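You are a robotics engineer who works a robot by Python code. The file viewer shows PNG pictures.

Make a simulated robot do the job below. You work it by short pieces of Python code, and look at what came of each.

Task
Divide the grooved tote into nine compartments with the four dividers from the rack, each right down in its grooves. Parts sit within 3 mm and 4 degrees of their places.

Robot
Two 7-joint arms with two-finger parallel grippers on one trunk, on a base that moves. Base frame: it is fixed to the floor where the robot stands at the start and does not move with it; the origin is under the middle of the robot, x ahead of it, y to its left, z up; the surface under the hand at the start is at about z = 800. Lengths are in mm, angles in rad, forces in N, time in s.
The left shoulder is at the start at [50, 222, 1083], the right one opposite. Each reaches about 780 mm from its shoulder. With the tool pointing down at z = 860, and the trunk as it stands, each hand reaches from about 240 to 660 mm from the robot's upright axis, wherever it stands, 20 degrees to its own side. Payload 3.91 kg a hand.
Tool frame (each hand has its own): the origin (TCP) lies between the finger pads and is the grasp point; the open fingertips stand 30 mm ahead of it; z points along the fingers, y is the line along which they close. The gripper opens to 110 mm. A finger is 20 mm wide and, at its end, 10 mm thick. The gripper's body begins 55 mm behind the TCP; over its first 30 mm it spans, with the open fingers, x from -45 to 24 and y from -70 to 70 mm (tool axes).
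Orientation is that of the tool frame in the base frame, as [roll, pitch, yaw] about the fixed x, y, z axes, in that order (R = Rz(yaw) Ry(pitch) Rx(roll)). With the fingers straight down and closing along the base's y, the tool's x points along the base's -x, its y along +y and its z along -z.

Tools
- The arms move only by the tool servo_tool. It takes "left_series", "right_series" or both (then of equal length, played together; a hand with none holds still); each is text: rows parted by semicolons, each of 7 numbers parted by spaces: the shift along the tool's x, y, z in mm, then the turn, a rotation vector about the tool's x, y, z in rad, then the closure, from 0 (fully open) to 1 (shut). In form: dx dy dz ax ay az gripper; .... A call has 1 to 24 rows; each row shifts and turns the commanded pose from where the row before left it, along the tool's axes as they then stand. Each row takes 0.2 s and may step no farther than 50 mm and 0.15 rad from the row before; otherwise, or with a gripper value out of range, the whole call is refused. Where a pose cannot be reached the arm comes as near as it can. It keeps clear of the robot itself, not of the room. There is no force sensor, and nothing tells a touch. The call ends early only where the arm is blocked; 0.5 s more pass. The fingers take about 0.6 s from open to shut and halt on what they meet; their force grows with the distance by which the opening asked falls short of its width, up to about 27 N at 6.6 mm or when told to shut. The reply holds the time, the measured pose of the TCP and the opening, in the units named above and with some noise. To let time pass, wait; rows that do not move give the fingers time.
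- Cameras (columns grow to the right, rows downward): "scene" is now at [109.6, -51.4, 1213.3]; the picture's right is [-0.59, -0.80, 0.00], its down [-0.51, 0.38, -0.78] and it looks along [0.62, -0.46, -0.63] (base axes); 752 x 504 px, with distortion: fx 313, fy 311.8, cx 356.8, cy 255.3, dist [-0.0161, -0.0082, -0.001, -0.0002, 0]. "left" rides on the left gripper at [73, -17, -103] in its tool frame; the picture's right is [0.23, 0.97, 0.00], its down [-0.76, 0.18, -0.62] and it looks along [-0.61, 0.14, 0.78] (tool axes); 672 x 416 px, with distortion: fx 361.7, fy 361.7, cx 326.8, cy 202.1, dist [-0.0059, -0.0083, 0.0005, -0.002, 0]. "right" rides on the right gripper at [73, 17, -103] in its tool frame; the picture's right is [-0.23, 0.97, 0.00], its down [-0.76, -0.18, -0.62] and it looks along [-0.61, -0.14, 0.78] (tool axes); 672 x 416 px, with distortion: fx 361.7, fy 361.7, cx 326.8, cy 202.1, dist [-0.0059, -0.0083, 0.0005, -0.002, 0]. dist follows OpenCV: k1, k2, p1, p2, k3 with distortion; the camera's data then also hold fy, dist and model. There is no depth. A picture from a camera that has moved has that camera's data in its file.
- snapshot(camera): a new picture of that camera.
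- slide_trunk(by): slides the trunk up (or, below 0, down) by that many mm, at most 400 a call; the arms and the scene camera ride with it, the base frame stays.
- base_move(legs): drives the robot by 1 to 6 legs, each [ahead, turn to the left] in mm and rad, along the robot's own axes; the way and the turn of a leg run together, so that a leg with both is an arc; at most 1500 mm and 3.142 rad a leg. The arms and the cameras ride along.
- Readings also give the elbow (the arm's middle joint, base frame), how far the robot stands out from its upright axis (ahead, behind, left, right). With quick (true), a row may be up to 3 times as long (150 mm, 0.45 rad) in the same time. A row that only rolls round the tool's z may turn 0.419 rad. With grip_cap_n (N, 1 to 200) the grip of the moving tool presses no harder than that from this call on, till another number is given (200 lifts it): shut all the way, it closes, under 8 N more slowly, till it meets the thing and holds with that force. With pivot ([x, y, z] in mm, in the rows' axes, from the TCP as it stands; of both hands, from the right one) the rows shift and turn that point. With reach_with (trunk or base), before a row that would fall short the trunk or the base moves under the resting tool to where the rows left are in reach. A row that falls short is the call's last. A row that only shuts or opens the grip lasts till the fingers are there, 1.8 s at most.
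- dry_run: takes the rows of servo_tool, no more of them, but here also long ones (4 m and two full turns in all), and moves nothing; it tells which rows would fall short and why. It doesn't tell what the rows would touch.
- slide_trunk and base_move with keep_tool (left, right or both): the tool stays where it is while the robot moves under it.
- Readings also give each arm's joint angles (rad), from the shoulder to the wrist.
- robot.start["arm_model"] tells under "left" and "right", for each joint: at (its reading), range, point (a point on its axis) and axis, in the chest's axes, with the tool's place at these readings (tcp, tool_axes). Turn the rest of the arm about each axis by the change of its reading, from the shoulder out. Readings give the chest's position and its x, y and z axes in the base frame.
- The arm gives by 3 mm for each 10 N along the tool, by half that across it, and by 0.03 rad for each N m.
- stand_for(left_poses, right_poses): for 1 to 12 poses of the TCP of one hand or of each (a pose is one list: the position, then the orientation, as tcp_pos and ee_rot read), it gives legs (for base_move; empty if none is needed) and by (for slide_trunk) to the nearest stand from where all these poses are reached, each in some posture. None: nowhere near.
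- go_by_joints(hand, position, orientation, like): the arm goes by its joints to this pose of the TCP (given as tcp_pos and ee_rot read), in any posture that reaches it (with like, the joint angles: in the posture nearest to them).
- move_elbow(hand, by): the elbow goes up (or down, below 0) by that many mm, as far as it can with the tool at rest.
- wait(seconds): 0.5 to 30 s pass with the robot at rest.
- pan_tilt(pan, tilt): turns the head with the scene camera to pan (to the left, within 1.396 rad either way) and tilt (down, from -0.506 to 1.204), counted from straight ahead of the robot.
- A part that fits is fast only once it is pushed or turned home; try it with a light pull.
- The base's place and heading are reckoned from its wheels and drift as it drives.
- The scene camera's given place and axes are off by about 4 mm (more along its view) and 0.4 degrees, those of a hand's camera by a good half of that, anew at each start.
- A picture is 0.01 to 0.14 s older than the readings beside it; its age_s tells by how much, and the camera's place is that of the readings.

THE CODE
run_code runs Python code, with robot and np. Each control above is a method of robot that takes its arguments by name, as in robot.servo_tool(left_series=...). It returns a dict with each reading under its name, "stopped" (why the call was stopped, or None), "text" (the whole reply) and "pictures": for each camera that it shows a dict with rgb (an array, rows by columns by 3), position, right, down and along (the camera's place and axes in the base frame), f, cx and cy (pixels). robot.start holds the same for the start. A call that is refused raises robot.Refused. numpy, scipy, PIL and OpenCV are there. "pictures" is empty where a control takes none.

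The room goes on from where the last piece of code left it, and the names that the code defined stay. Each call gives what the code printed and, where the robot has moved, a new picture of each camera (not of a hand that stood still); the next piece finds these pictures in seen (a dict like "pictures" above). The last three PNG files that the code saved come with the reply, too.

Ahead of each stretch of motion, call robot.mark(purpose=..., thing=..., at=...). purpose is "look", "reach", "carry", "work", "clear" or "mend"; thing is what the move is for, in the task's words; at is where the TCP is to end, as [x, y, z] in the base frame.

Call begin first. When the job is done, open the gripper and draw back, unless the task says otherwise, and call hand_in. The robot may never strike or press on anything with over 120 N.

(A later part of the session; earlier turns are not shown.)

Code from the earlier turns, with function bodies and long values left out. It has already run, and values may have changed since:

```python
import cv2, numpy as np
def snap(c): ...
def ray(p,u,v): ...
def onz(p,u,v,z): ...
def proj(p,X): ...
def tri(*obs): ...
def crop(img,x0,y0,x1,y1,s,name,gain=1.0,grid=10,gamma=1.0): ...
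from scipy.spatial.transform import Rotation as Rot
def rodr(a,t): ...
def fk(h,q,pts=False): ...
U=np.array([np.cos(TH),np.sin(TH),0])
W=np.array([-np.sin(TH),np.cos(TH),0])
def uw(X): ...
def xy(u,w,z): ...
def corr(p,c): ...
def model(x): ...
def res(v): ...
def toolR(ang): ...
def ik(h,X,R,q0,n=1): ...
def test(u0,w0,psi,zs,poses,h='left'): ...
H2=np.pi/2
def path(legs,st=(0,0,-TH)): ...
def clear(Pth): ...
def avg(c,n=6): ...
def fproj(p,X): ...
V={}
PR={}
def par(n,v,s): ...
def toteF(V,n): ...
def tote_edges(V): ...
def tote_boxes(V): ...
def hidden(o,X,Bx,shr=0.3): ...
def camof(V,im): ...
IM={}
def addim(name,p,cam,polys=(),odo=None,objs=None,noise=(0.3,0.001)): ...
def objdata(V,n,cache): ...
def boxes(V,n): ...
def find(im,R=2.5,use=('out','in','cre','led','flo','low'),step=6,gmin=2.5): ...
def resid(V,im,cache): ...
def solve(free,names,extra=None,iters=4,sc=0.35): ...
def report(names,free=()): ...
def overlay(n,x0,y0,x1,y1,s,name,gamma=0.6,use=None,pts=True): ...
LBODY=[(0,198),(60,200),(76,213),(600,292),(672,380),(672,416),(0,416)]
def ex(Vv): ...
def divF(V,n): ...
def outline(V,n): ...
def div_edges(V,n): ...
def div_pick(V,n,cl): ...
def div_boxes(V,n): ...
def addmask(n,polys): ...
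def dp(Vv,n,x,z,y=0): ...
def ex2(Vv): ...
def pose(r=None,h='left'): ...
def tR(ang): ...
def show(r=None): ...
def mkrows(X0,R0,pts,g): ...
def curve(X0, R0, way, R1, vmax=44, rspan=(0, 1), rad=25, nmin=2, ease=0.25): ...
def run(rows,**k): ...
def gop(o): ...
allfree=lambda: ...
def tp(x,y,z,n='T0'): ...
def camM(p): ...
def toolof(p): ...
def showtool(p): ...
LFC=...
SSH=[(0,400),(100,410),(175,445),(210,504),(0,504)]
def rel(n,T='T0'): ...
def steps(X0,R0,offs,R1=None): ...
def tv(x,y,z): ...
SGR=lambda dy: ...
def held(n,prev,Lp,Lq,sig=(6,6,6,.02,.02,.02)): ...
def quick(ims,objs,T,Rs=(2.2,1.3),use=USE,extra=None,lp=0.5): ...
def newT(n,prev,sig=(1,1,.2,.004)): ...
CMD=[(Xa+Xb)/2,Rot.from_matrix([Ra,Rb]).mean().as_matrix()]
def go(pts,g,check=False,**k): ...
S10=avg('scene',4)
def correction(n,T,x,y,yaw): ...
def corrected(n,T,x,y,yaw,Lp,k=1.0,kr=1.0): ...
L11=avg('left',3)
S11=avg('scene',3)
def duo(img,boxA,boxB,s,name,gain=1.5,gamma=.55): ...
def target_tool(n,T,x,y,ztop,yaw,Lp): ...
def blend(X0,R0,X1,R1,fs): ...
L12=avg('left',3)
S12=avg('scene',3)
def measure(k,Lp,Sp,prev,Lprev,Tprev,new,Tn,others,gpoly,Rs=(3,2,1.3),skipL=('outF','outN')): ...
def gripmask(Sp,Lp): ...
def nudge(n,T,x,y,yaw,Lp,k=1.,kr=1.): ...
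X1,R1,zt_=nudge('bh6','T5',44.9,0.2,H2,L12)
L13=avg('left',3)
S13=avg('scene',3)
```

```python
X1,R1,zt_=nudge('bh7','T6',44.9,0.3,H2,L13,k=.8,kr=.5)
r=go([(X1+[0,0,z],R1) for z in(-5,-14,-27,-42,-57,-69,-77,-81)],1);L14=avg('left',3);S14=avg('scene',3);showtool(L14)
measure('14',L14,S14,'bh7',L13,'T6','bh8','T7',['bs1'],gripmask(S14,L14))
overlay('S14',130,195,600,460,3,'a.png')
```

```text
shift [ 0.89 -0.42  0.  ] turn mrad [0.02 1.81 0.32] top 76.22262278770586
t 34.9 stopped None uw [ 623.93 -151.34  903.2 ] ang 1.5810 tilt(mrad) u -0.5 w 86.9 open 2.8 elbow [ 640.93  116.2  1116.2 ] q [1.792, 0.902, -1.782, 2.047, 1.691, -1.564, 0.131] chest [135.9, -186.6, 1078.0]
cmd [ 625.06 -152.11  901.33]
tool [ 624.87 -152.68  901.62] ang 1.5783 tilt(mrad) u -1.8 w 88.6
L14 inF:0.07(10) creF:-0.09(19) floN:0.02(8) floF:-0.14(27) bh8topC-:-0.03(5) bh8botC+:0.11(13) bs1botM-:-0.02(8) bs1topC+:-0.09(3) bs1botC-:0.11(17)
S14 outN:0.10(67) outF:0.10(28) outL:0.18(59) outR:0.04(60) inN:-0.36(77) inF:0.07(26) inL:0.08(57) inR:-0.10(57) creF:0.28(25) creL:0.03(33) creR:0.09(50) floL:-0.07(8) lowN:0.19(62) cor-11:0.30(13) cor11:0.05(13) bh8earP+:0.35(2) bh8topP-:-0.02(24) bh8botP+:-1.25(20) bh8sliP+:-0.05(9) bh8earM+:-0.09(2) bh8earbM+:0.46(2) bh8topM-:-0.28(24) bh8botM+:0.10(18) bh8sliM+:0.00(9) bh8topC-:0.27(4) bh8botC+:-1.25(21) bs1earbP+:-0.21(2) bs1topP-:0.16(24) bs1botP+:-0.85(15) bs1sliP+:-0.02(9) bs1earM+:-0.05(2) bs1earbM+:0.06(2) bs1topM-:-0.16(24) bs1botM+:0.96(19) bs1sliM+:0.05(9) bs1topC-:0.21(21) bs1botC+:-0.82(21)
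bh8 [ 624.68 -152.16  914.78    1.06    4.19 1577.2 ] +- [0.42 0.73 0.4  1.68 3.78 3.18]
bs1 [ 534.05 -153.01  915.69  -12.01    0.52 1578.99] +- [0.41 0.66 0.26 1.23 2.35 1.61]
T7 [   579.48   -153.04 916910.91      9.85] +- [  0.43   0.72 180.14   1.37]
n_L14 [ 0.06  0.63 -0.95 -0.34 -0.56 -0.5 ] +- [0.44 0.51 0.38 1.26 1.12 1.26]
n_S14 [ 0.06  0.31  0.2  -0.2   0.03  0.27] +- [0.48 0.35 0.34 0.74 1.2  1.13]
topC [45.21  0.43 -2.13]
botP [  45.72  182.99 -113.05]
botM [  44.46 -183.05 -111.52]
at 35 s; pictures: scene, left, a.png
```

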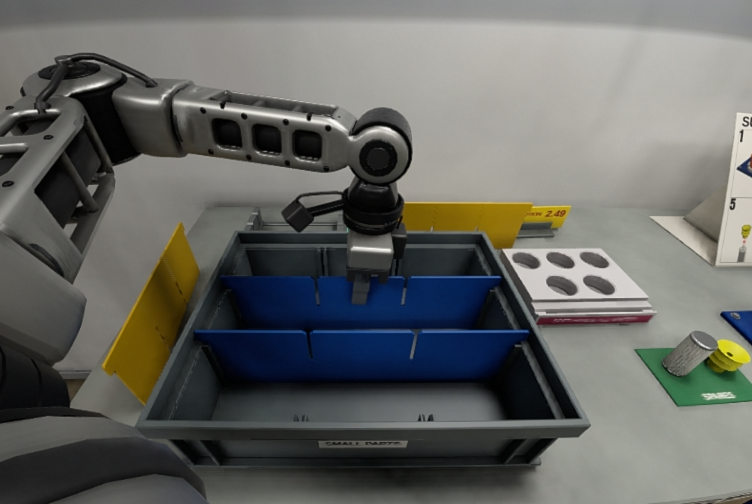

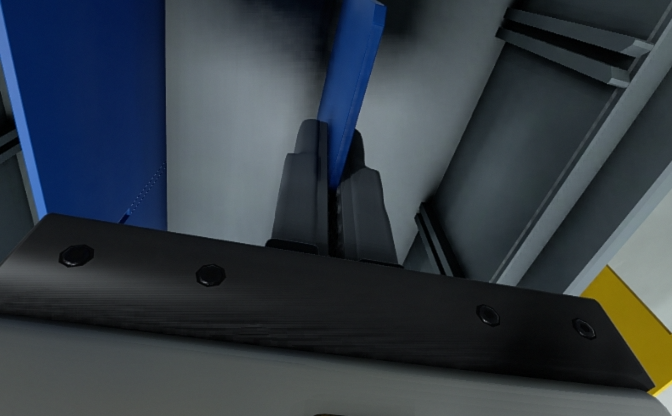

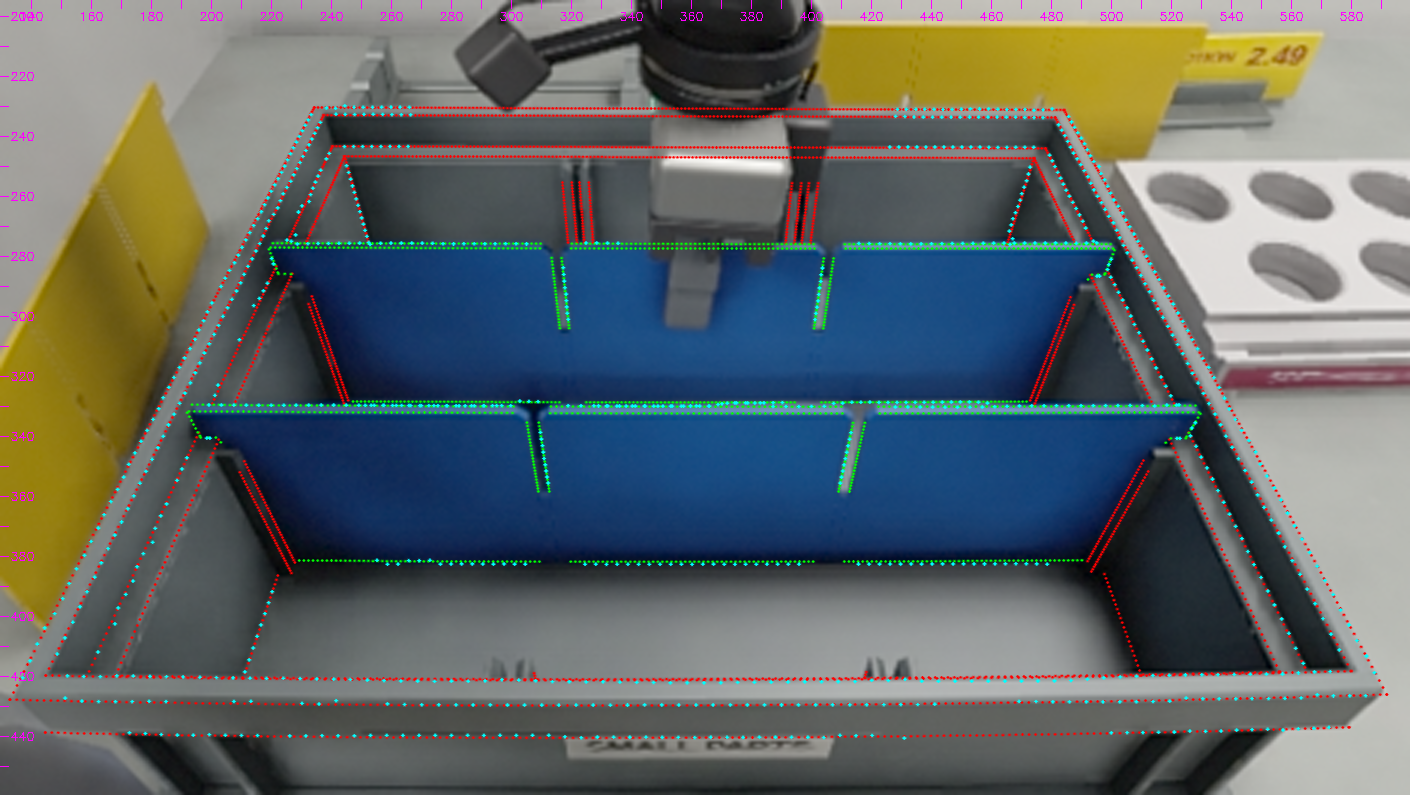

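```python
def flow(X0,R0,way,R1,rz,vmax=42,wmax=.142,rad=25,ramp=(1.6,1.6)):
    # rounded polyline; the turn runs between the path lengths rz[0] and L-rz[1]
    P=[X0]+list(way);D=[P[0]]
    for i in range(1,len(P)-1):
        a,b,c=P[i-1:i+2];ri=rad[i-1] if np.ndim(rad) else rad
        la=min(ri,np.linalg.norm(b-a)*(1 if i==1 else .5));lc=min(ri,np.linalg.norm(c-b)*(1 if i==len(P)-2 else .5))
        p=b+(a-b)/np.linalg.norm(a-b)*la;q=b+(c-b)/np.linalg.norm(c-b)*lc
        for t in np.linspace(0,1,12):D.append((1-t)**2*p+2*t*(1-t)*b+t*t*q)
    D.append(P[-1]);D=np.array(D);s=np.r_[0,np.cumsum(np.linalg.norm(np.diff(D,axis=0),axis=1)+1e-9)];Lt=s[-1]
    rv=Rot.from_matrix(R0.T@R1).as_rotvec();S=np.linspace(0,Lt,2000);fr=np.clip((S-rz[0])/(Lt-rz[1]-rz[0]),0,1)
    v=np.minimum(vmax,np.minimum(np.sqrt(2*vmax/ramp[0]*(S+2)),np.sqrt(2*vmax/ramp[1]/1.6*(Lt-S+1))))
    dt=np.maximum(np.diff(S)/v[1:],np.diff(fr)*np.linalg.norm(rv)/wmax);T=np.r_[0,np.cumsum(dt)];n=int(np.ceil(T[-1]))
    Si=np.interp(np.arange(1,n+1)/n*T[-1],T,S)
    return [(np.array([np.interp(si,s,D[:,k]) for k in range(3)]),R0@Rot.from_rotvec(rv*np.interp(si,S,fr)).as_matrix()) for si in Si]
y=V['y1'];tgt=xy(y[0],y[1],y[2]-22);Rt=tR(np.pi+y[5]);X0=CMD[0]+[0,0,1]
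up=X0-CMD[1][:,2]*85
pts_=flow(X0,CMD[1],[up,np.r_[tgt[:2],985],tgt],Rt,rz=(52,62),rad=[35,35]);print(len(pts_),np.array([np.r_[uw(p[0]),np.arctan2(p[1][:,0]@W,p[1][:,0]@U)] for p in pts_]))
rows=mkrows(CMD[0],CMD[1],[(X0,CMD[1])]*2+pts_,gop(26));print(robot.dry_run(left_series=rows)['text'])
```

```text
17 [[ 625.2  -154.16  924.05    1.58]
 [ 625.45 -156.97  960.08    1.61]
 [ 625.76 -144.78  982.59    1.75]
 [ 626.1  -118.54  986.68    1.88]
 [ 626.42  -91.64  986.5     2.02]
 [ 626.73  -64.75  986.32    2.15]
 [ 627.04  -37.86  986.15    2.29]
 [ 627.36  -10.97  985.97    2.42]
 [ 627.67   15.92  985.79    2.56]
 [ 627.99   42.82  985.62    2.69]
 [ 628.3    69.71  985.44    2.82]
 [ 628.61   96.6   985.27    2.96]
 [ 628.92  122.77  980.65    3.09]
 [ 629.08  136.61  958.77   -3.06]
 [ 629.09  137.33  925.3    -3.  ]
 [ 629.09  137.33  898.01   -3.  ]
 [ 629.09  137.33  885.5    -3.  ]]
every row is in reach
at 35 s; pictures: scene
```

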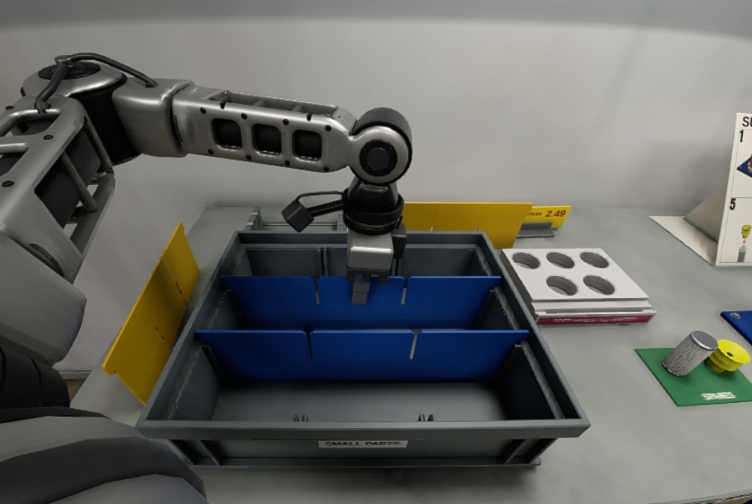

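```python
hov=np.r_[tgt[:2],953]
pts_=flow(X0,CMD[1],[up,np.r_[tgt[:2],985],hov],Rt,rz=(52,4),rad=[35,28]);n=len(pts_)
robot.mark(purpose="reach",thing="first short divider",at=list(tgt))
r=go([(X0,CMD[1])]*2+pts_,[gop(26)]*6+[gop(36)]*(n-4),check=True);L15=avg('left',3);S15=avg('scene',3);showtool(L15)
par('y1b',V['y1'].copy(),[3,3,.5,.004,.002,.01]);par('bs2',V['bh8'].copy(),[3,3,3,.02,.02,.02]);newT('T8','T7')
addim('L15',L15,'left',[LBODY],objs=['T8','y1b'],noise=(.6,.0015))
overlay('L15',0,0,672,300,2,'a.png')
```

```text
every row is in reach
t 38.8 stopped None uw [629.53 136.32 952.3 ] ang -3.0032 tilt(mrad) u 4.0 w -0.0 open 35.5 elbow [ 427.5  323.6 1055.6] q [1.826, 1.974, -1.511, 2.22, 1.667, -1.862, 0.96] chest [134.3, -187.9, 1080.3]
cmd [629.09 137.33 953.  ]
tool [630.08 135.72 951.53] ang -3.0041 tilt(mrad) u 4.2 w 1.1
at 39 s; pictures: scene, left, a.png
```

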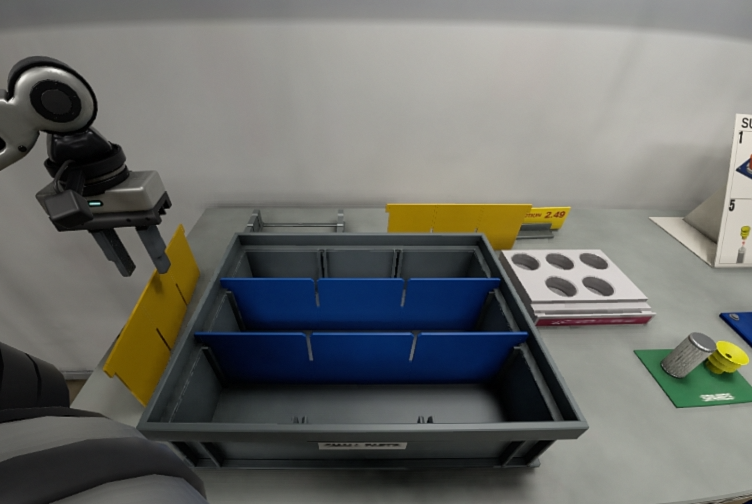

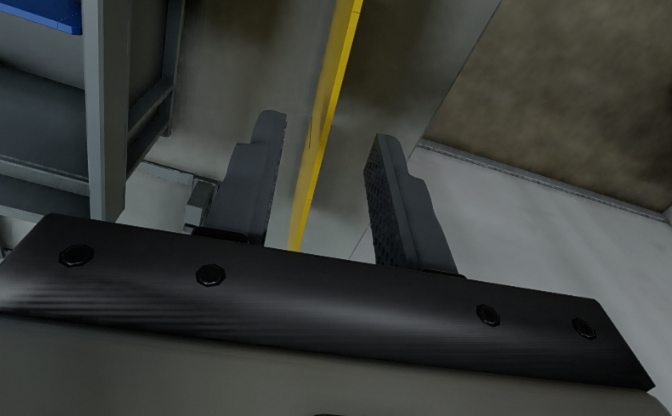

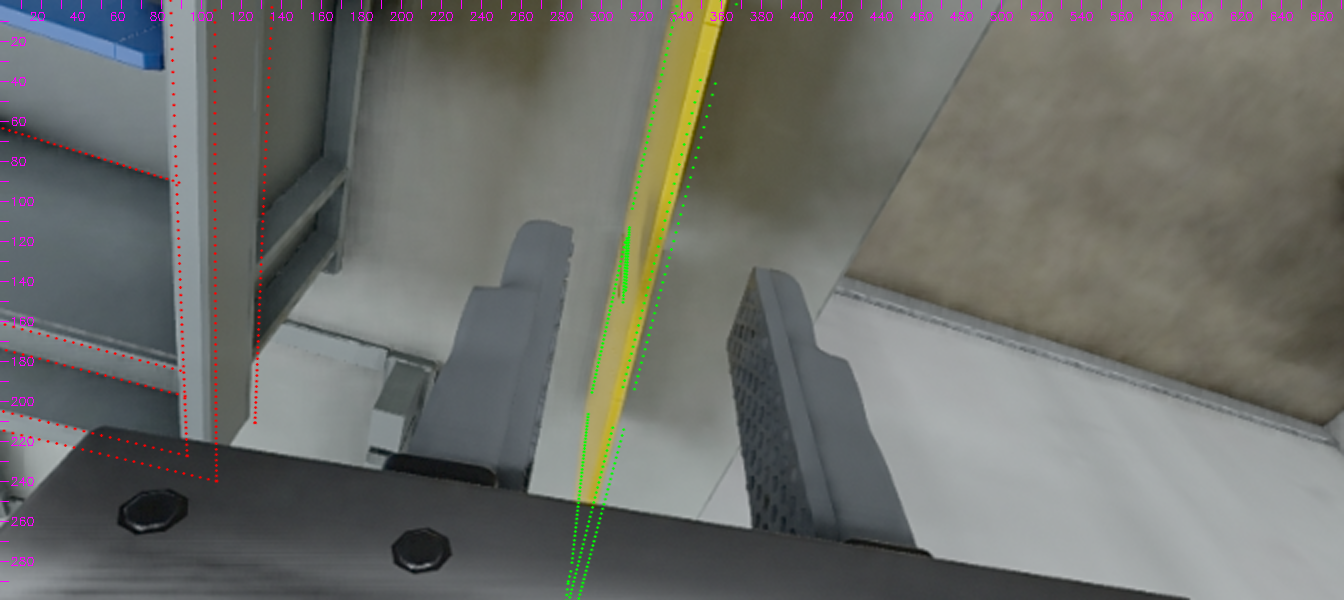

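```python
pts_=curve(CMD[0],CMD[1],[tgt],Rt,vmax=24);n=len(pts_)
r=go(pts_+[pts_[-1]]*2,list(np.linspace(gop(36),gop(22),n))+[gop(22),1]);L16=avg('left',3);S16=avg('scene',2);showtool(L16)
assert 1<r['left_opening']<4.5
g=tp(0,61.75,0,'T7');Rt=tR(np.pi+V['T7'][3]);X0=CMD[0]
pts_=flow(X0,CMD[1],[np.r_[X0[:2],1045],np.r_[g[:2],1045],np.r_[g[:2],1012]],Rt,rz=(70,40),vmax=38,rad=[25,20],ramp=(2.2,2.2));print(len(pts_))
robot.mark(purpose="carry",thing="first short divider",at=list(np.r_[g[:2],892]))
r=go(pts_,1,check=True);L17=avg('left',4);S17=avg('scene',4);showtool(L17)
```

```text
t 40.4 stopped None uw [629.85 137.95 885.4 ] ang -3.0032 tilt(mrad) u 2.1 w -0.3 open 2.4 elbow [ 414.26  329.86 1068.5 ] q [1.628, 2.012, -1.613, 2.239, 1.555, -1.593, 0.934] chest [136.1, -187.9, 1074.5]
cmd [629.09 137.33 885.5 ]
tool [630.64 138.26 884.82] ang -3.0034 tilt(mrad) u 3.3 w -0.3
13
every row is in reach
t 44.8 stopped None uw [ 579.79  -92.03 1008.9 ] ang -3.1342 tilt(mrad) u 2.0 w 0.6 open 2.4 elbow [ 527.31  181.78 1277.  ] q [-0.248, 2.299, 0.517, 2.279, 2.229, -1.255, 1.459] chest [135.3, -188.6, 1083.0]
cmd [ 578.87  -91.29 1012.  ]
tool [ 578.36  -90.29 1009.76] ang -3.1324 tilt(mrad) u 1.0 w -0.3
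at 45 s; pictures: scene, left
```

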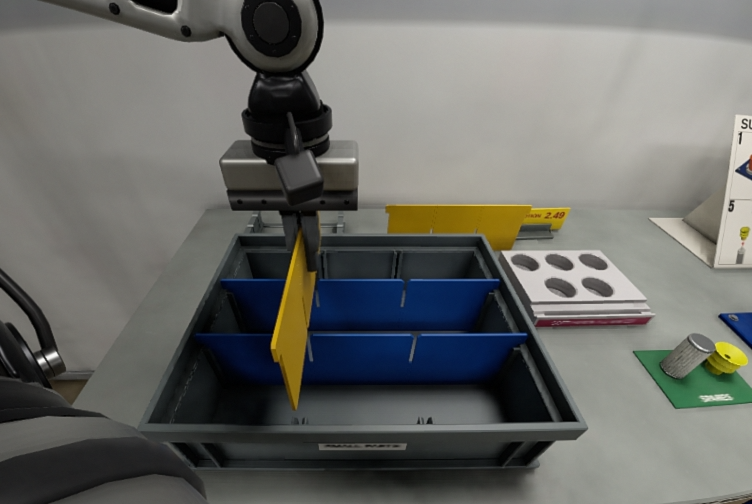

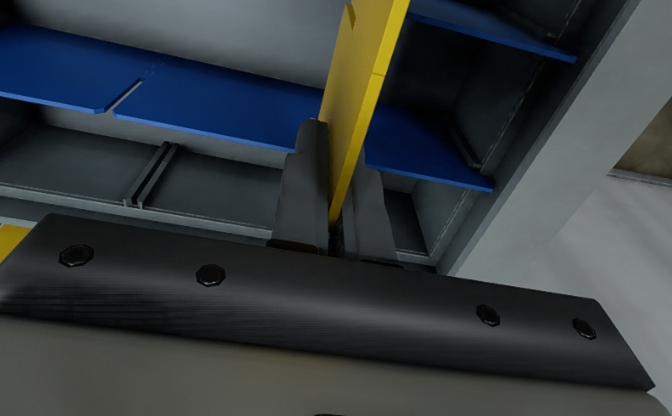

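```python
for n_,x_ in(('bs1',-44.7),('bs2',44.9)):
    c=uw(tp(x_,.4,-2.5,'T7'));par(n_,[*c,0,0,H2+V['T7'][3]],[1.5,1.5,1.5,.008,.004,.004])
held('yh1','y1',L16,L17);newT('T9','T7',(2,2,.2,.008))
addim('L17',L17,'left',[LBODY]+LFC,objs=['T9','yh1','bs1','bs2'],noise=(.9,.002));IM['L17']['skip']={'outN','outL'}
addim('S17',S17,'scene',[SSH,[(218,100),(362,100),(362,212),(321,212),(319,272),(305,272),(300,228),(293,252),(284,252),(278,212),(225,212)]],objs=['T9','yh1','bs1','bs2'],noise=(.5,.0015))
overlay('S17',190,200,420,440,5,'a.png',pts=False);overlay('L17',0,0,600,290,2.4,'b.png',pts=False)
```

```text
at 45 s; pictures: a.png, b.png
```

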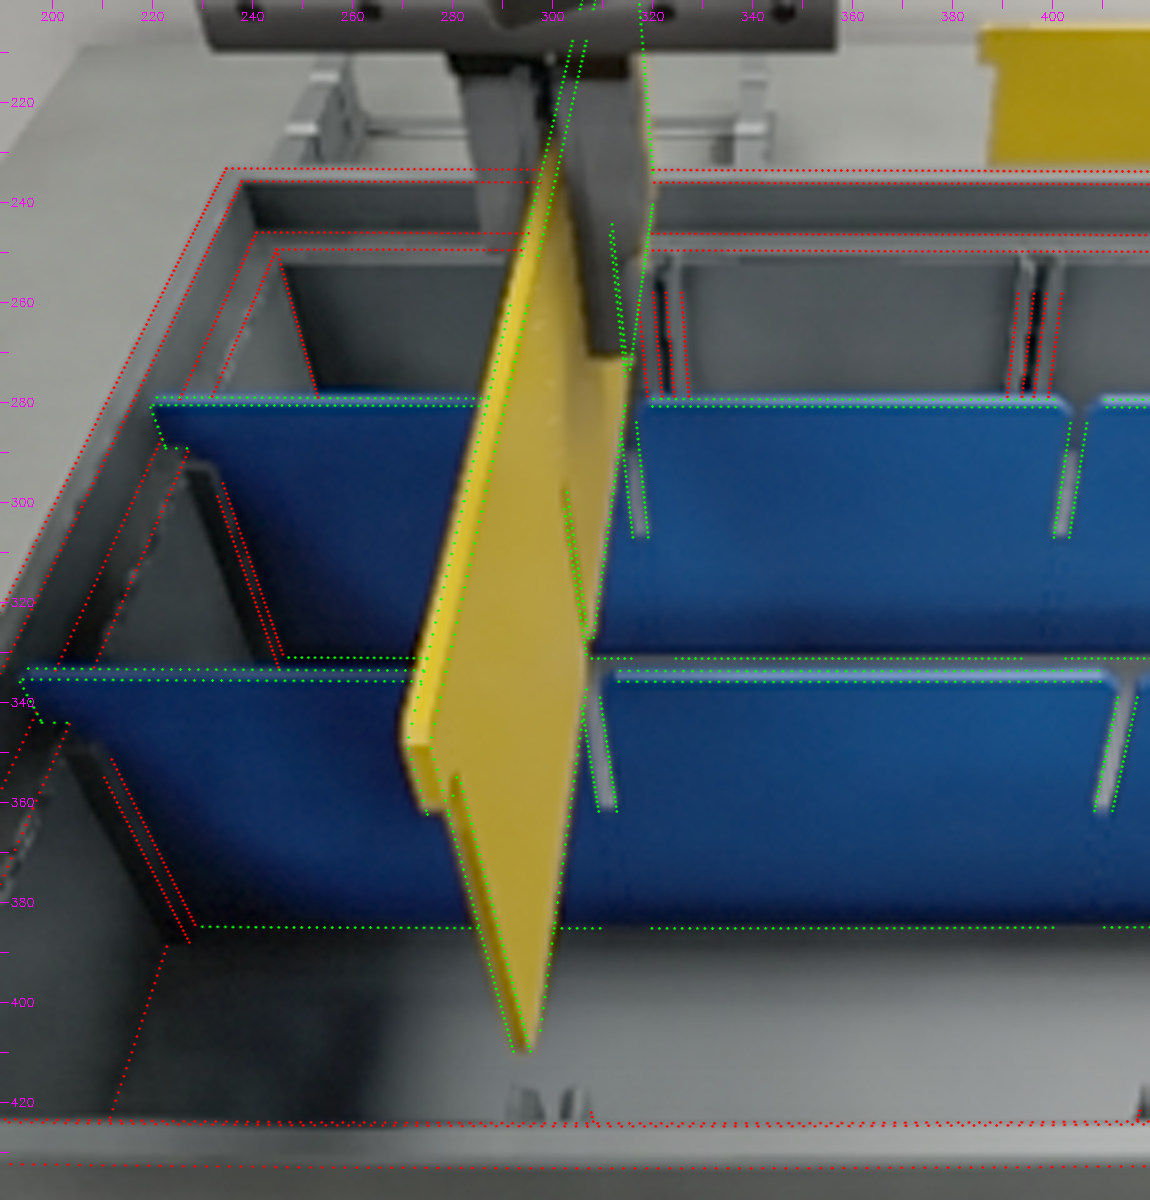

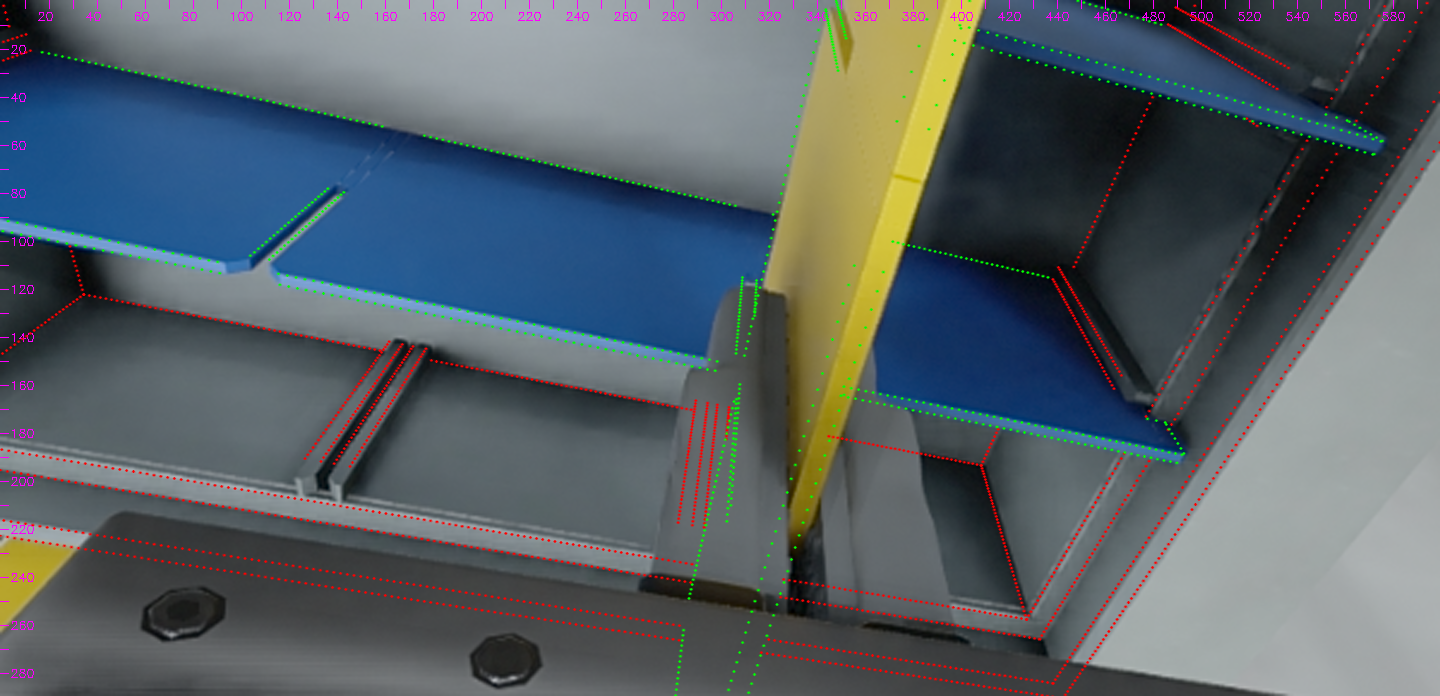

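```python
quick(['L17','S17'],['yh1','bs1','bs2'],'T9',Rs=(3,2,1.3));rel('yh1','T9');rel('bs1','T9');rel('bs2','T9')
overlay('L17',320,0,420,100,9,'a.png',pts=True);overlay('S17',255,315,330,430,9,'b.png',pts=True)
```

```text
L17 inL:0.10(40) creF:-0.10(14) creL:-0.09(27) floF:-0.04(43) floL:-0.13(9) cor-11:0.03(7) cor11:0.10(18) yh1sloM-:0.01(4) yh1botC-:-0.04(11) bs1earP+:0.11(2) bs1earbP+:-0.10(2) bs1topP-:0.27(20) bs1botP+:-0.02(3) bs2earP+:-0.08(2) bs2earbP+:-0.18(2) bs2topP-:0.05(16) bs2botP+:0.30(4) bs2topM-:-0.23(9) bs2botM+:-0.10(21) bs2sliM+:-0.43(9) bs2topC-:-0.17(20) bs2botC+:0.06(21)
S17 outN:0.14(75) outF:0.35(64) outL:0.18(59) outR:0.11(60) inN:-0.49(77) inF:0.21(62) inL:0.07(57) inR:0.03(57) creF:-0.14(62) creL:0.04(27) creR:0.09(50) lowN:0.13(57) cor-11:0.13(9) cor11:-0.01(13) yh1sideM+:-0.06(15) yh1earM+:0.03(2) yh1earbM-:-0.34(2) yh1topM+:0.10(17) yh1botM-:0.05(14) yh1sloM-:-0.07(9) yh1botC-:0.14(15) bs1earP+:0.12(2) bs1earbP+:0.20(2) bs1topP-:-0.25(18) bs1botP+:0.00(9) bs1sliP+:-0.07(9) bs1earM+:-0.24(2) bs1earbM+:0.49(2) bs1topM-:-0.11(24) bs1botM+:0.00(19) bs1sliM+:0.05(9) bs1topC-:-0.01(21) bs1botC+:0.09(21) bs2earP+:0.09(2) bs2earbP+:-0.10(2) bs2topP-:0.08(18) bs2botP+:-0.00(6) bs2sliP+:0.09(9) bs2earM+:0.35(2) bs2earbM+:0.50(2) bs2topM-:-0.15(24) bs2botM+:0.19(21) bs2sliM+:0.35(9) bs2topC-:0.10(21) bs2botC+:-0.09(21)
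yh1 [ 577.37  -89.91 1031.34   -5.21    3.97   13.95] +- [0.82 0.62 1.56 2.81 6.23 2.29]
bs1 [ 534.62 -152.78  914.63   -3.64   -0.27 1579.46] +- [0.46 0.5  0.39 1.47 2.26 1.54]
bs2 [ 623.62 -152.23  916.     -5.85    1.43 1580.58] +- [0.45 0.54 0.33 1.54 2.15 1.69]
T9 [   579.57   -152.61 916926.46     11.13] +- [  0.43   0.55 182.68   1.21]
n_L17 [-0.09  0.09  0.73 -0.34 -1.9  -0.51] +- [0.49 0.43 0.34 1.05 1.1  1.07]
n_S17 [ 0.08  0.15  0.02 -0.38 -0.62  0.  ] +- [0.42 0.35 0.35 0.72 1.03 1.06]
topC [ -1.51  62.72 114.42]
botP [131.75  62.52   3.73]
botM [-135.64   61.77    4.79]
topC [-44.95   0.34  -2.29]
botP [ -44.09  183.39 -112.4 ]
botM [ -45.   -182.65 -112.5 ]
topC [44.05 -0.1  -0.92]
botP [  44.94  182.76 -111.34]
botM [  44.45 -183.28 -110.82]
at 45 s; pictures: a.png, b.png
```

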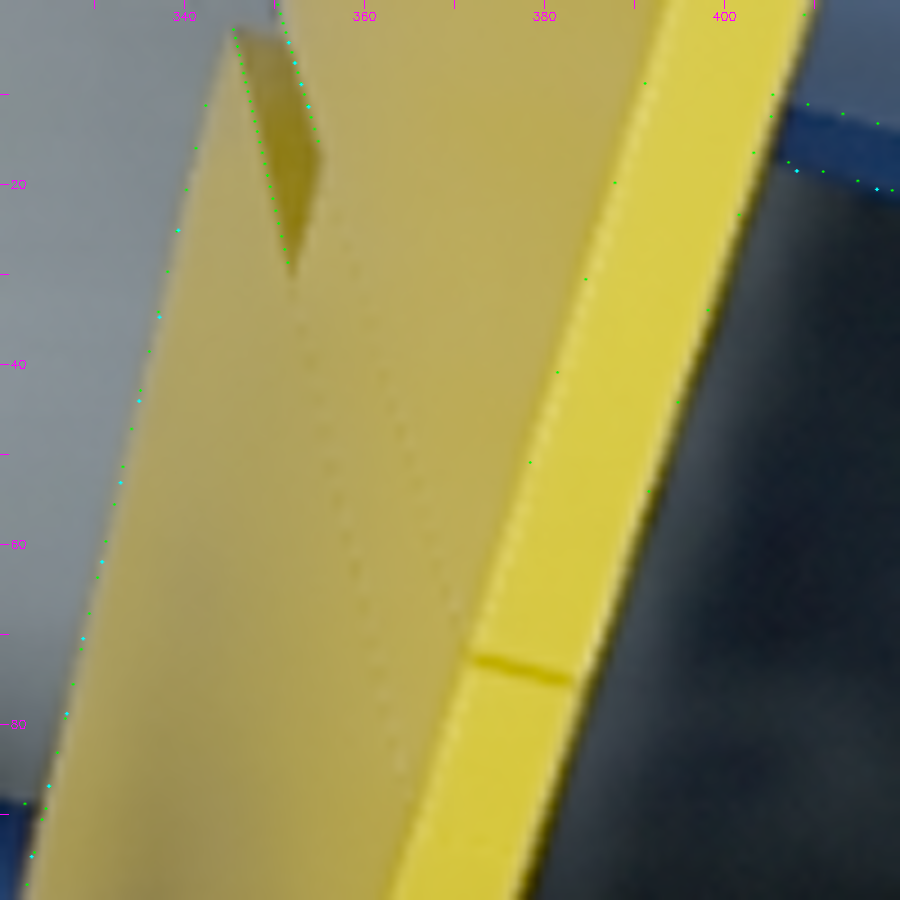

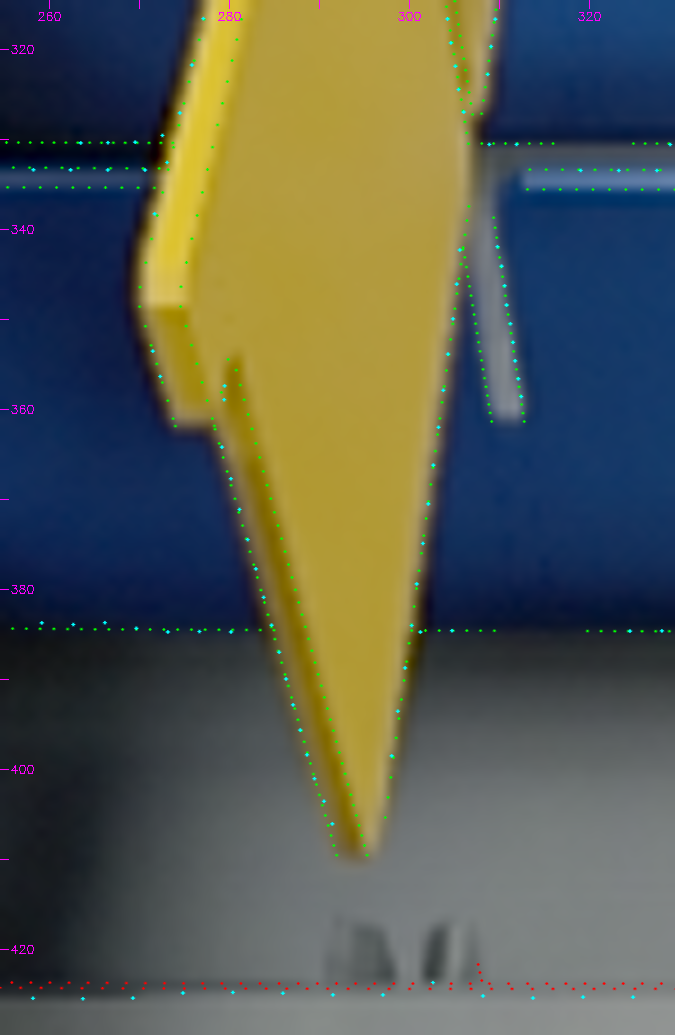

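```python
def ypts(n,Ln,Sn,Lpts,Spts):
    def ex(Vv):
        g=lambda k:Vv[k][0];Ly,e,H,sy,sw,sd,eh,t=[g(k) for k in('Ly','e','Hd','sy','sw','sdep','eh','tk')]
        M={'top':(-Ly-e,0,0),'ear':(-Ly-e,-eh,0),'si':(-sy+sw/2,-H+sd,-t/2),'so':(-sy-sw/2,-H+sd,-t/2)}
        r=[(fproj(camof(Vv,IM[i]),dp(Vv,n,*M[k]))[0]-q)/0.5 for i,P_ in((Ln,Lpts),(Sn,Spts)) for k,q in P_.items()]
        return np.concatenate(r)
    return ex
PR['yh1'][1][4]=.003;PR['yh1'][0][4]=0
e17=ypts('yh1','L17','S17',{'si':(352,30.3),'so':(355.2,17)},{'top':(272.7,348.7),'ear':(276.3,362.2)})
solve(['yh1','bs1','bs2','T9','n_L17','n_S17','sy','sdep','sw'],['L17','S17'],e17,iters=3);print(e17(V)*.5);report([],['yh1','T9','sy','sdep','sw']);rel('yh1','T9')
```

```text
[ 0.03  0.01  0.2  -0.08 -0.52 -0.35 -0.01  0.14]
yh1 [ 577.41  -89.95 1031.13   -4.37   -0.29   13.4 ] +- [0.95 0.59 1.39 2.57 2.76 2.55]
T9 [   579.56   -152.61 916926.96     11.11] +- [  0.43   0.55 182.68   1.21]
sy [45.21] +- [0.62]
sdep [56.13] +- [1.42]
sw [4.35] +- [0.18]
topC [ -1.46  62.68 114.2 ]
botP [132.27  62.5    4.08]
botM [-135.12   61.89    4.01]
at 45 s; pictures: none, as the robot has not moved
```

```python
X1,R1,zt_=nudge('yh1','T9',0,61.65,0,L17,kr=.7)
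r=go([(X1+[0,0,z],R1) for z in(-1,-5,-10,-15,-20)],1);L18=avg('left',3);S18=avg('scene',4);showtool(L18)
def measureY(k,Lp,Sp,prev,Lprev,Tprev,new,Tn,others,Rs=(3,2,1.3)):
    held(new,prev,Lprev,Lp,sig=(4,4,4,.01,.004,.01));newT(Tn,Tprev,(2,2,.2,.008))
    addim('L'+k,Lp,'left',[LBODY]+LFC,objs=[Tn,new]+others,noise=(.9,.002));IM['L'+k]['skip']={'outN','outL','outR','outF'}
    addim('S'+k,Sp,'scene',[SSH]+gripmask(Sp,Lp),objs=[Tn,new]+others,noise=(.5,.0015))
    quick(['L'+k,'S'+k],[new]+others,Tn,Rs=Rs);rel(new,Tn)
measureY('18',L18,S18,'yh1',L17,'T9','yh2','T10',['bs1','bs2'])
overlay('L18',280,0,420,130,7,'a.png',pts=True);overlay('S18',255,320,335,440,9,'b.png',pts=False)
```

```text
shift [ 1.46 -0.92  0.  ] turn mrad [ 3.05  0.24 -1.6 ] top 114.2022428857149
t 46.1 stopped None uw [580.33 -91.49 989.8 ] ang -3.1342 tilt(mrad) u 2.0 w 0.6 open 2.4 elbow [ 537.46  178.16 1275.9 ] q [-0.286, 2.304, 0.489, 2.307, 2.178, -1.196, 1.482] chest [135.2, -188.5, 1083.0]
cmd [580.33 -92.22 992.  ]
tool [579.11 -90.52 989.83] ang -3.1321 tilt(mrad) u 1.3 w 1.7
L18 inL:0.11(36) creL:-0.12(26) floF:-0.06(44) floL:-0.24(7) cor11:0.09(16) yh2sloM-:-0.01(4) yh2botC-:-0.06(11) bs1earP+:0.13(2) bs1earbP+:-0.07(2) bs1topP-:0.38(21) bs1botP+:-0.07(5) bs2earP+:-0.09(2) bs2earbP+:-0.31(2) bs2topP-:0.07(16) bs2botP+:0.14(6) bs2topM-:-0.13(6) bs2botM+:-0.09(21) bs2sliM+:-0.18(9) bs2topC-:-0.18(20) bs2botC+:0.06(21)
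S18 outN:0.15(75) outF:0.36(34) outL:0.19(58) outR:0.06(59) inN:-0.35(77) inF:0.18(33) inL:0.07(57) inR:0.01(57) creF:-0.15(46) creL:-0.08(30) creR:0.08(50) floL:0.10(3) lowN:0.23(59) cor-11:0.07(9) cor11:-0.01(13) yh2sideM+:-0.01(15) yh2earM+:-0.05(2) yh2earbM-:-0.31(2) yh2topM+:0.13(15) yh2botM-:0.06(14) yh2sloM-:-0.04(9) yh2botC-:0.15(15) bs1earP+:0.30(2) bs1earbP+:0.13(2) bs1topP-:-0.29(20) bs1botP+:-0.04(8) bs1sliP+:-0.08(9) bs1earM+:-0.28(2) bs1earbM+:0.28(2) bs1topM-:-0.10(24) bs1botM+:0.01(19) bs1sliM+:0.06(9) bs1topC-:-0.02(21) bs1botC+:0.10(21) bs2earP+:0.10(2) bs2earbP+:-0.02(2) bs2topP-:0.09(17) bs2botP+:0.02(7) bs2sliP+:0.02(6) bs2earM+:0.23(2) bs2earbM+:0.42(2) bs2topM-:-0.17(24) bs2botM+:0.15(21) bs2sliM+:0.31(9) bs2topC-:0.19(20) bs2botC+:-0.08(21)
yh2 [ 578.08  -90.02 1011.31   -4.3    -0.04   12.58] +- [0.68 0.59 1.32 2.6  3.42 2.25]
bs1 [ 534.73 -152.75  914.47   -2.81   -0.28 1579.14] +- [0.46 0.5  0.41 1.46 2.26 1.58]
bs2 [ 623.77 -152.2   915.8    -5.29    0.65 1580.94] +- [0.46 0.54 0.34 1.48 2.12 1.74]
T10 [   579.52   -152.6  916942.85     11.23] +- [  0.44   0.55 182.76   1.22]
n_L18 [ 0.03 -0.03  0.58  0.34 -1.92 -0.59] +- [0.5  0.42 0.37 1.04 1.24 1.09]
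n_S18 [ 0.07  0.11  0.06 -0.58 -0.75  0.12] +- [0.42 0.35 0.35 0.72 1.03 1.07]
topC [-0.73 62.6  94.37]
botP [132.97  62.3  -15.78]
botM [-134.42   61.94  -15.79]
at 46 s; pictures: scene, left, a.png, b.png
```

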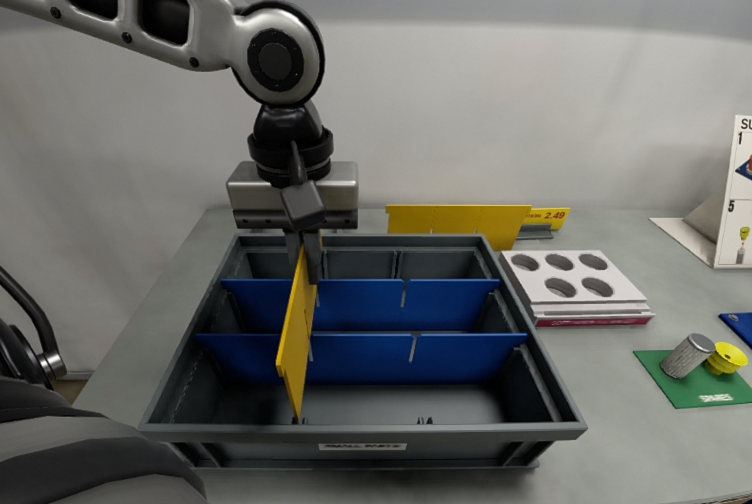

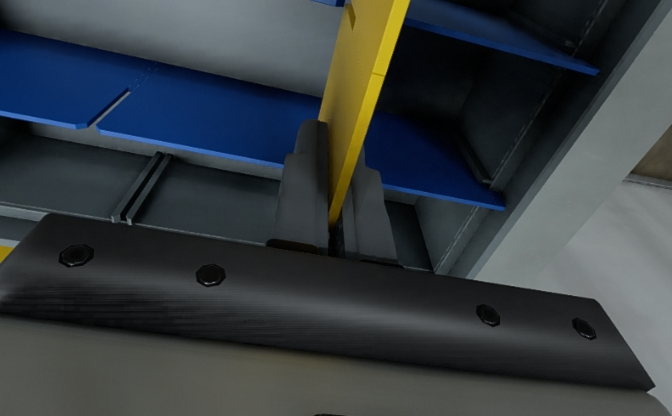

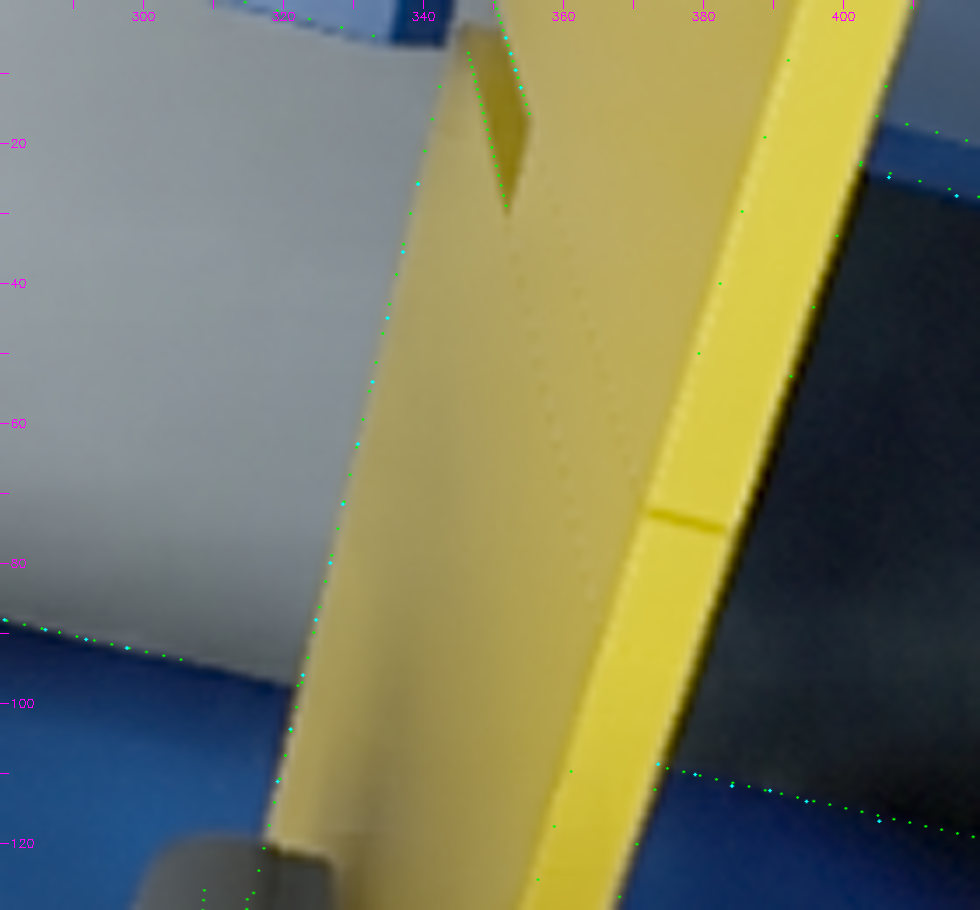

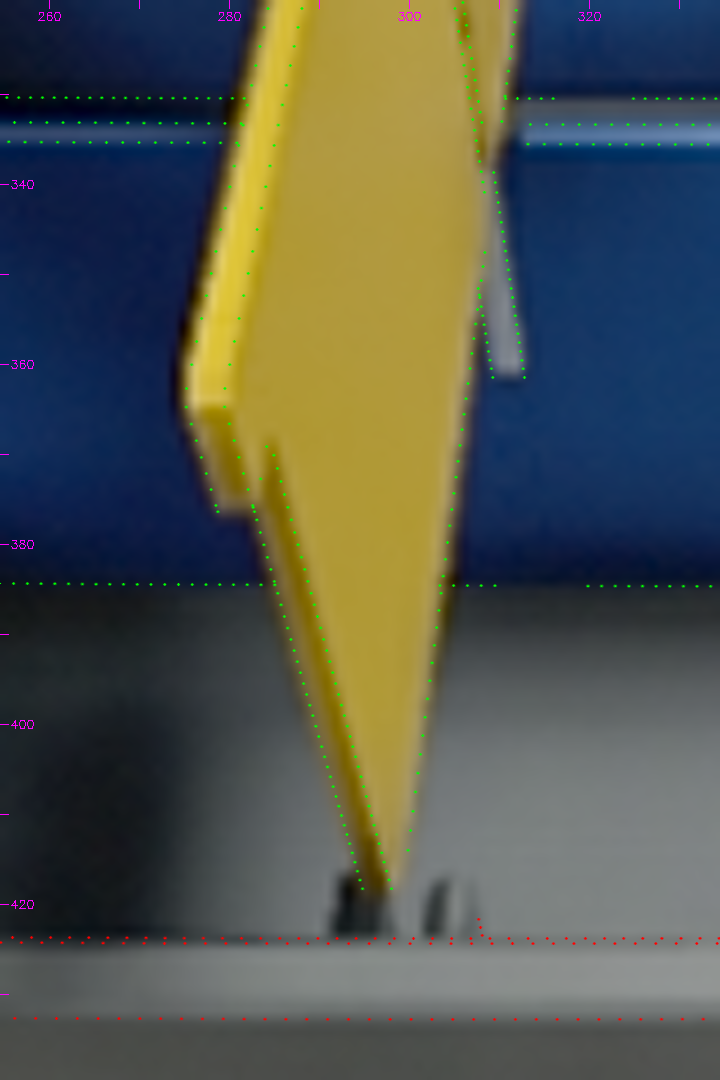

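```python
X1,R1,zt_=nudge('yh2','T10',0,61.6,0,L18,k=.45,kr=.3)
r=go([(X1+[0,0,z],R1) for z in(-2,-5,-8,-12,-16,-20)],1);L19=avg('left',3);S19=avg('scene',4);showtool(L19)
measureY('19',L19,S19,'yh2',L18,'T10','yh3','T11',['bs1','bs2'])
overlay('L19',280,0,420,130,7,'a.png',pts=False);overlay('S19',255,230,345,440,5,'b.png',pts=False)
```

```text
shift [ 0.33 -0.4   0.  ] turn mrad [ 1.29  0.03 -0.4 ] top 94.37133788291214
t 47.6 stopped None uw [580.48 -92.4  970.5 ] ang -3.1342 tilt(mrad) u 1.0 w 0.6 open 2.4 elbow [ 542.07  171.39 1272.8 ] q [-0.332, 2.311, 0.463, 2.328, 2.122, -1.134, 1.504] chest [135.2, -188.6, 1083.0]
cmd [580.67 -92.62 972.  ]
tool [581.47 -92.21 969.24] ang -3.1342 tilt(mrad) u 1.9 w 0.0
L19 inL:0.20(29) creL:-0.10(24) floF:0.02(43) floL:-0.23(6) cor11:0.10(12) yh3sloM-:-0.02(4) yh3botC-:-0.04(11) bs1earP+:0.12(2) bs1earbP+:-0.03(2) bs1topP-:0.30(22) bs1botP+:-0.05(8) bs1topC-:0.05(2) bs2earP+:-0.18(2) bs2earbP+:-0.33(2) bs2topP-:0.09(16) bs2botP+:0.00(6) bs2topM-:0.01(4) bs2botM+:-0.09(18) bs2sliM+:-0.16(9) bs2topC-:-0.07(19) bs2botC+:0.04(21)
S19 outN:0.09(76) outF:0.37(33) outL:0.21(51) outR:0.05(59) inN:-0.25(77) inF:0.19(32) inL:0.06(49) inR:0.00(57) creF:-0.13(32) creL:0.05(30) creR:0.08(50) floL:-0.07(6) lowN:0.14(58) cor-11:0.26(11) cor11:0.01(12) yh3sideM+:0.08(14) yh3earM+:-0.09(2) yh3earbM-:-0.18(2) yh3topM+:0.09(15) yh3botM-:0.06(14) yh3sloM-:0.07(9) yh3botC-:0.16(12) bs1earP+:0.24(2) bs1earbP+:0.14(2) bs1topP-:-0.39(22) bs1botP+:0.89(2) bs1sliP+:-0.15(9) bs1earM+:-0.29(2) bs1earbM+:0.36(2) bs1topM-:-0.13(24) bs1botM+:0.01(19) bs1sliM+:0.00(9) bs1topC-:-0.05(21) bs1botC+:0.06(21) bs2earP+:0.15(2) bs2earbP+:-0.05(2) bs2topP-:0.08(11) bs2botP+:0.02(9) bs2sliP+:0.14(2) bs2earM+:0.27(2) bs2earbM+:0.76(2) bs2topM-:-0.19(24) bs2botM+:0.15(21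) bs2sliM+:0.38(9) bs2topC-:0.21(15) bs2botC+:-0.07(21)
yh3 [579.52 -90.9  991.9   -4.59   0.23  10.27] +- [0.68 0.6  1.45 2.71 3.48 2.28]
bs1 [ 534.89 -153.06  914.58   -3.32   -0.46 1578.26] +- [0.45 0.5  0.39 1.4  2.1  1.38]
bs2 [ 623.93 -152.71  915.81   -5.41    1.31 1579.97] +- [0.45 0.54 0.33 1.45 2.1  1.77]
T11 [   579.77   -153.09 916912.89     10.55] +- [  0.43   0.55 182.61   1.22]
n_L19 [ 0.89  0.06 -0.7   0.5  -0.08 -1.06] +- [0.5  0.41 0.36 1.02 1.24 1.07]
n_S19 [ 0.17  0.01  0.28 -0.49  0.15  0.23] +- [0.43 0.35 0.35 0.72 1.04 1.07]
topC [ 0.41 62.19 74.99]
botP [134.08  61.65 -35.2 ]
botM [-133.31   61.72  -35.14]
at 48 s; pictures: scene, left, a.png, b.png
```

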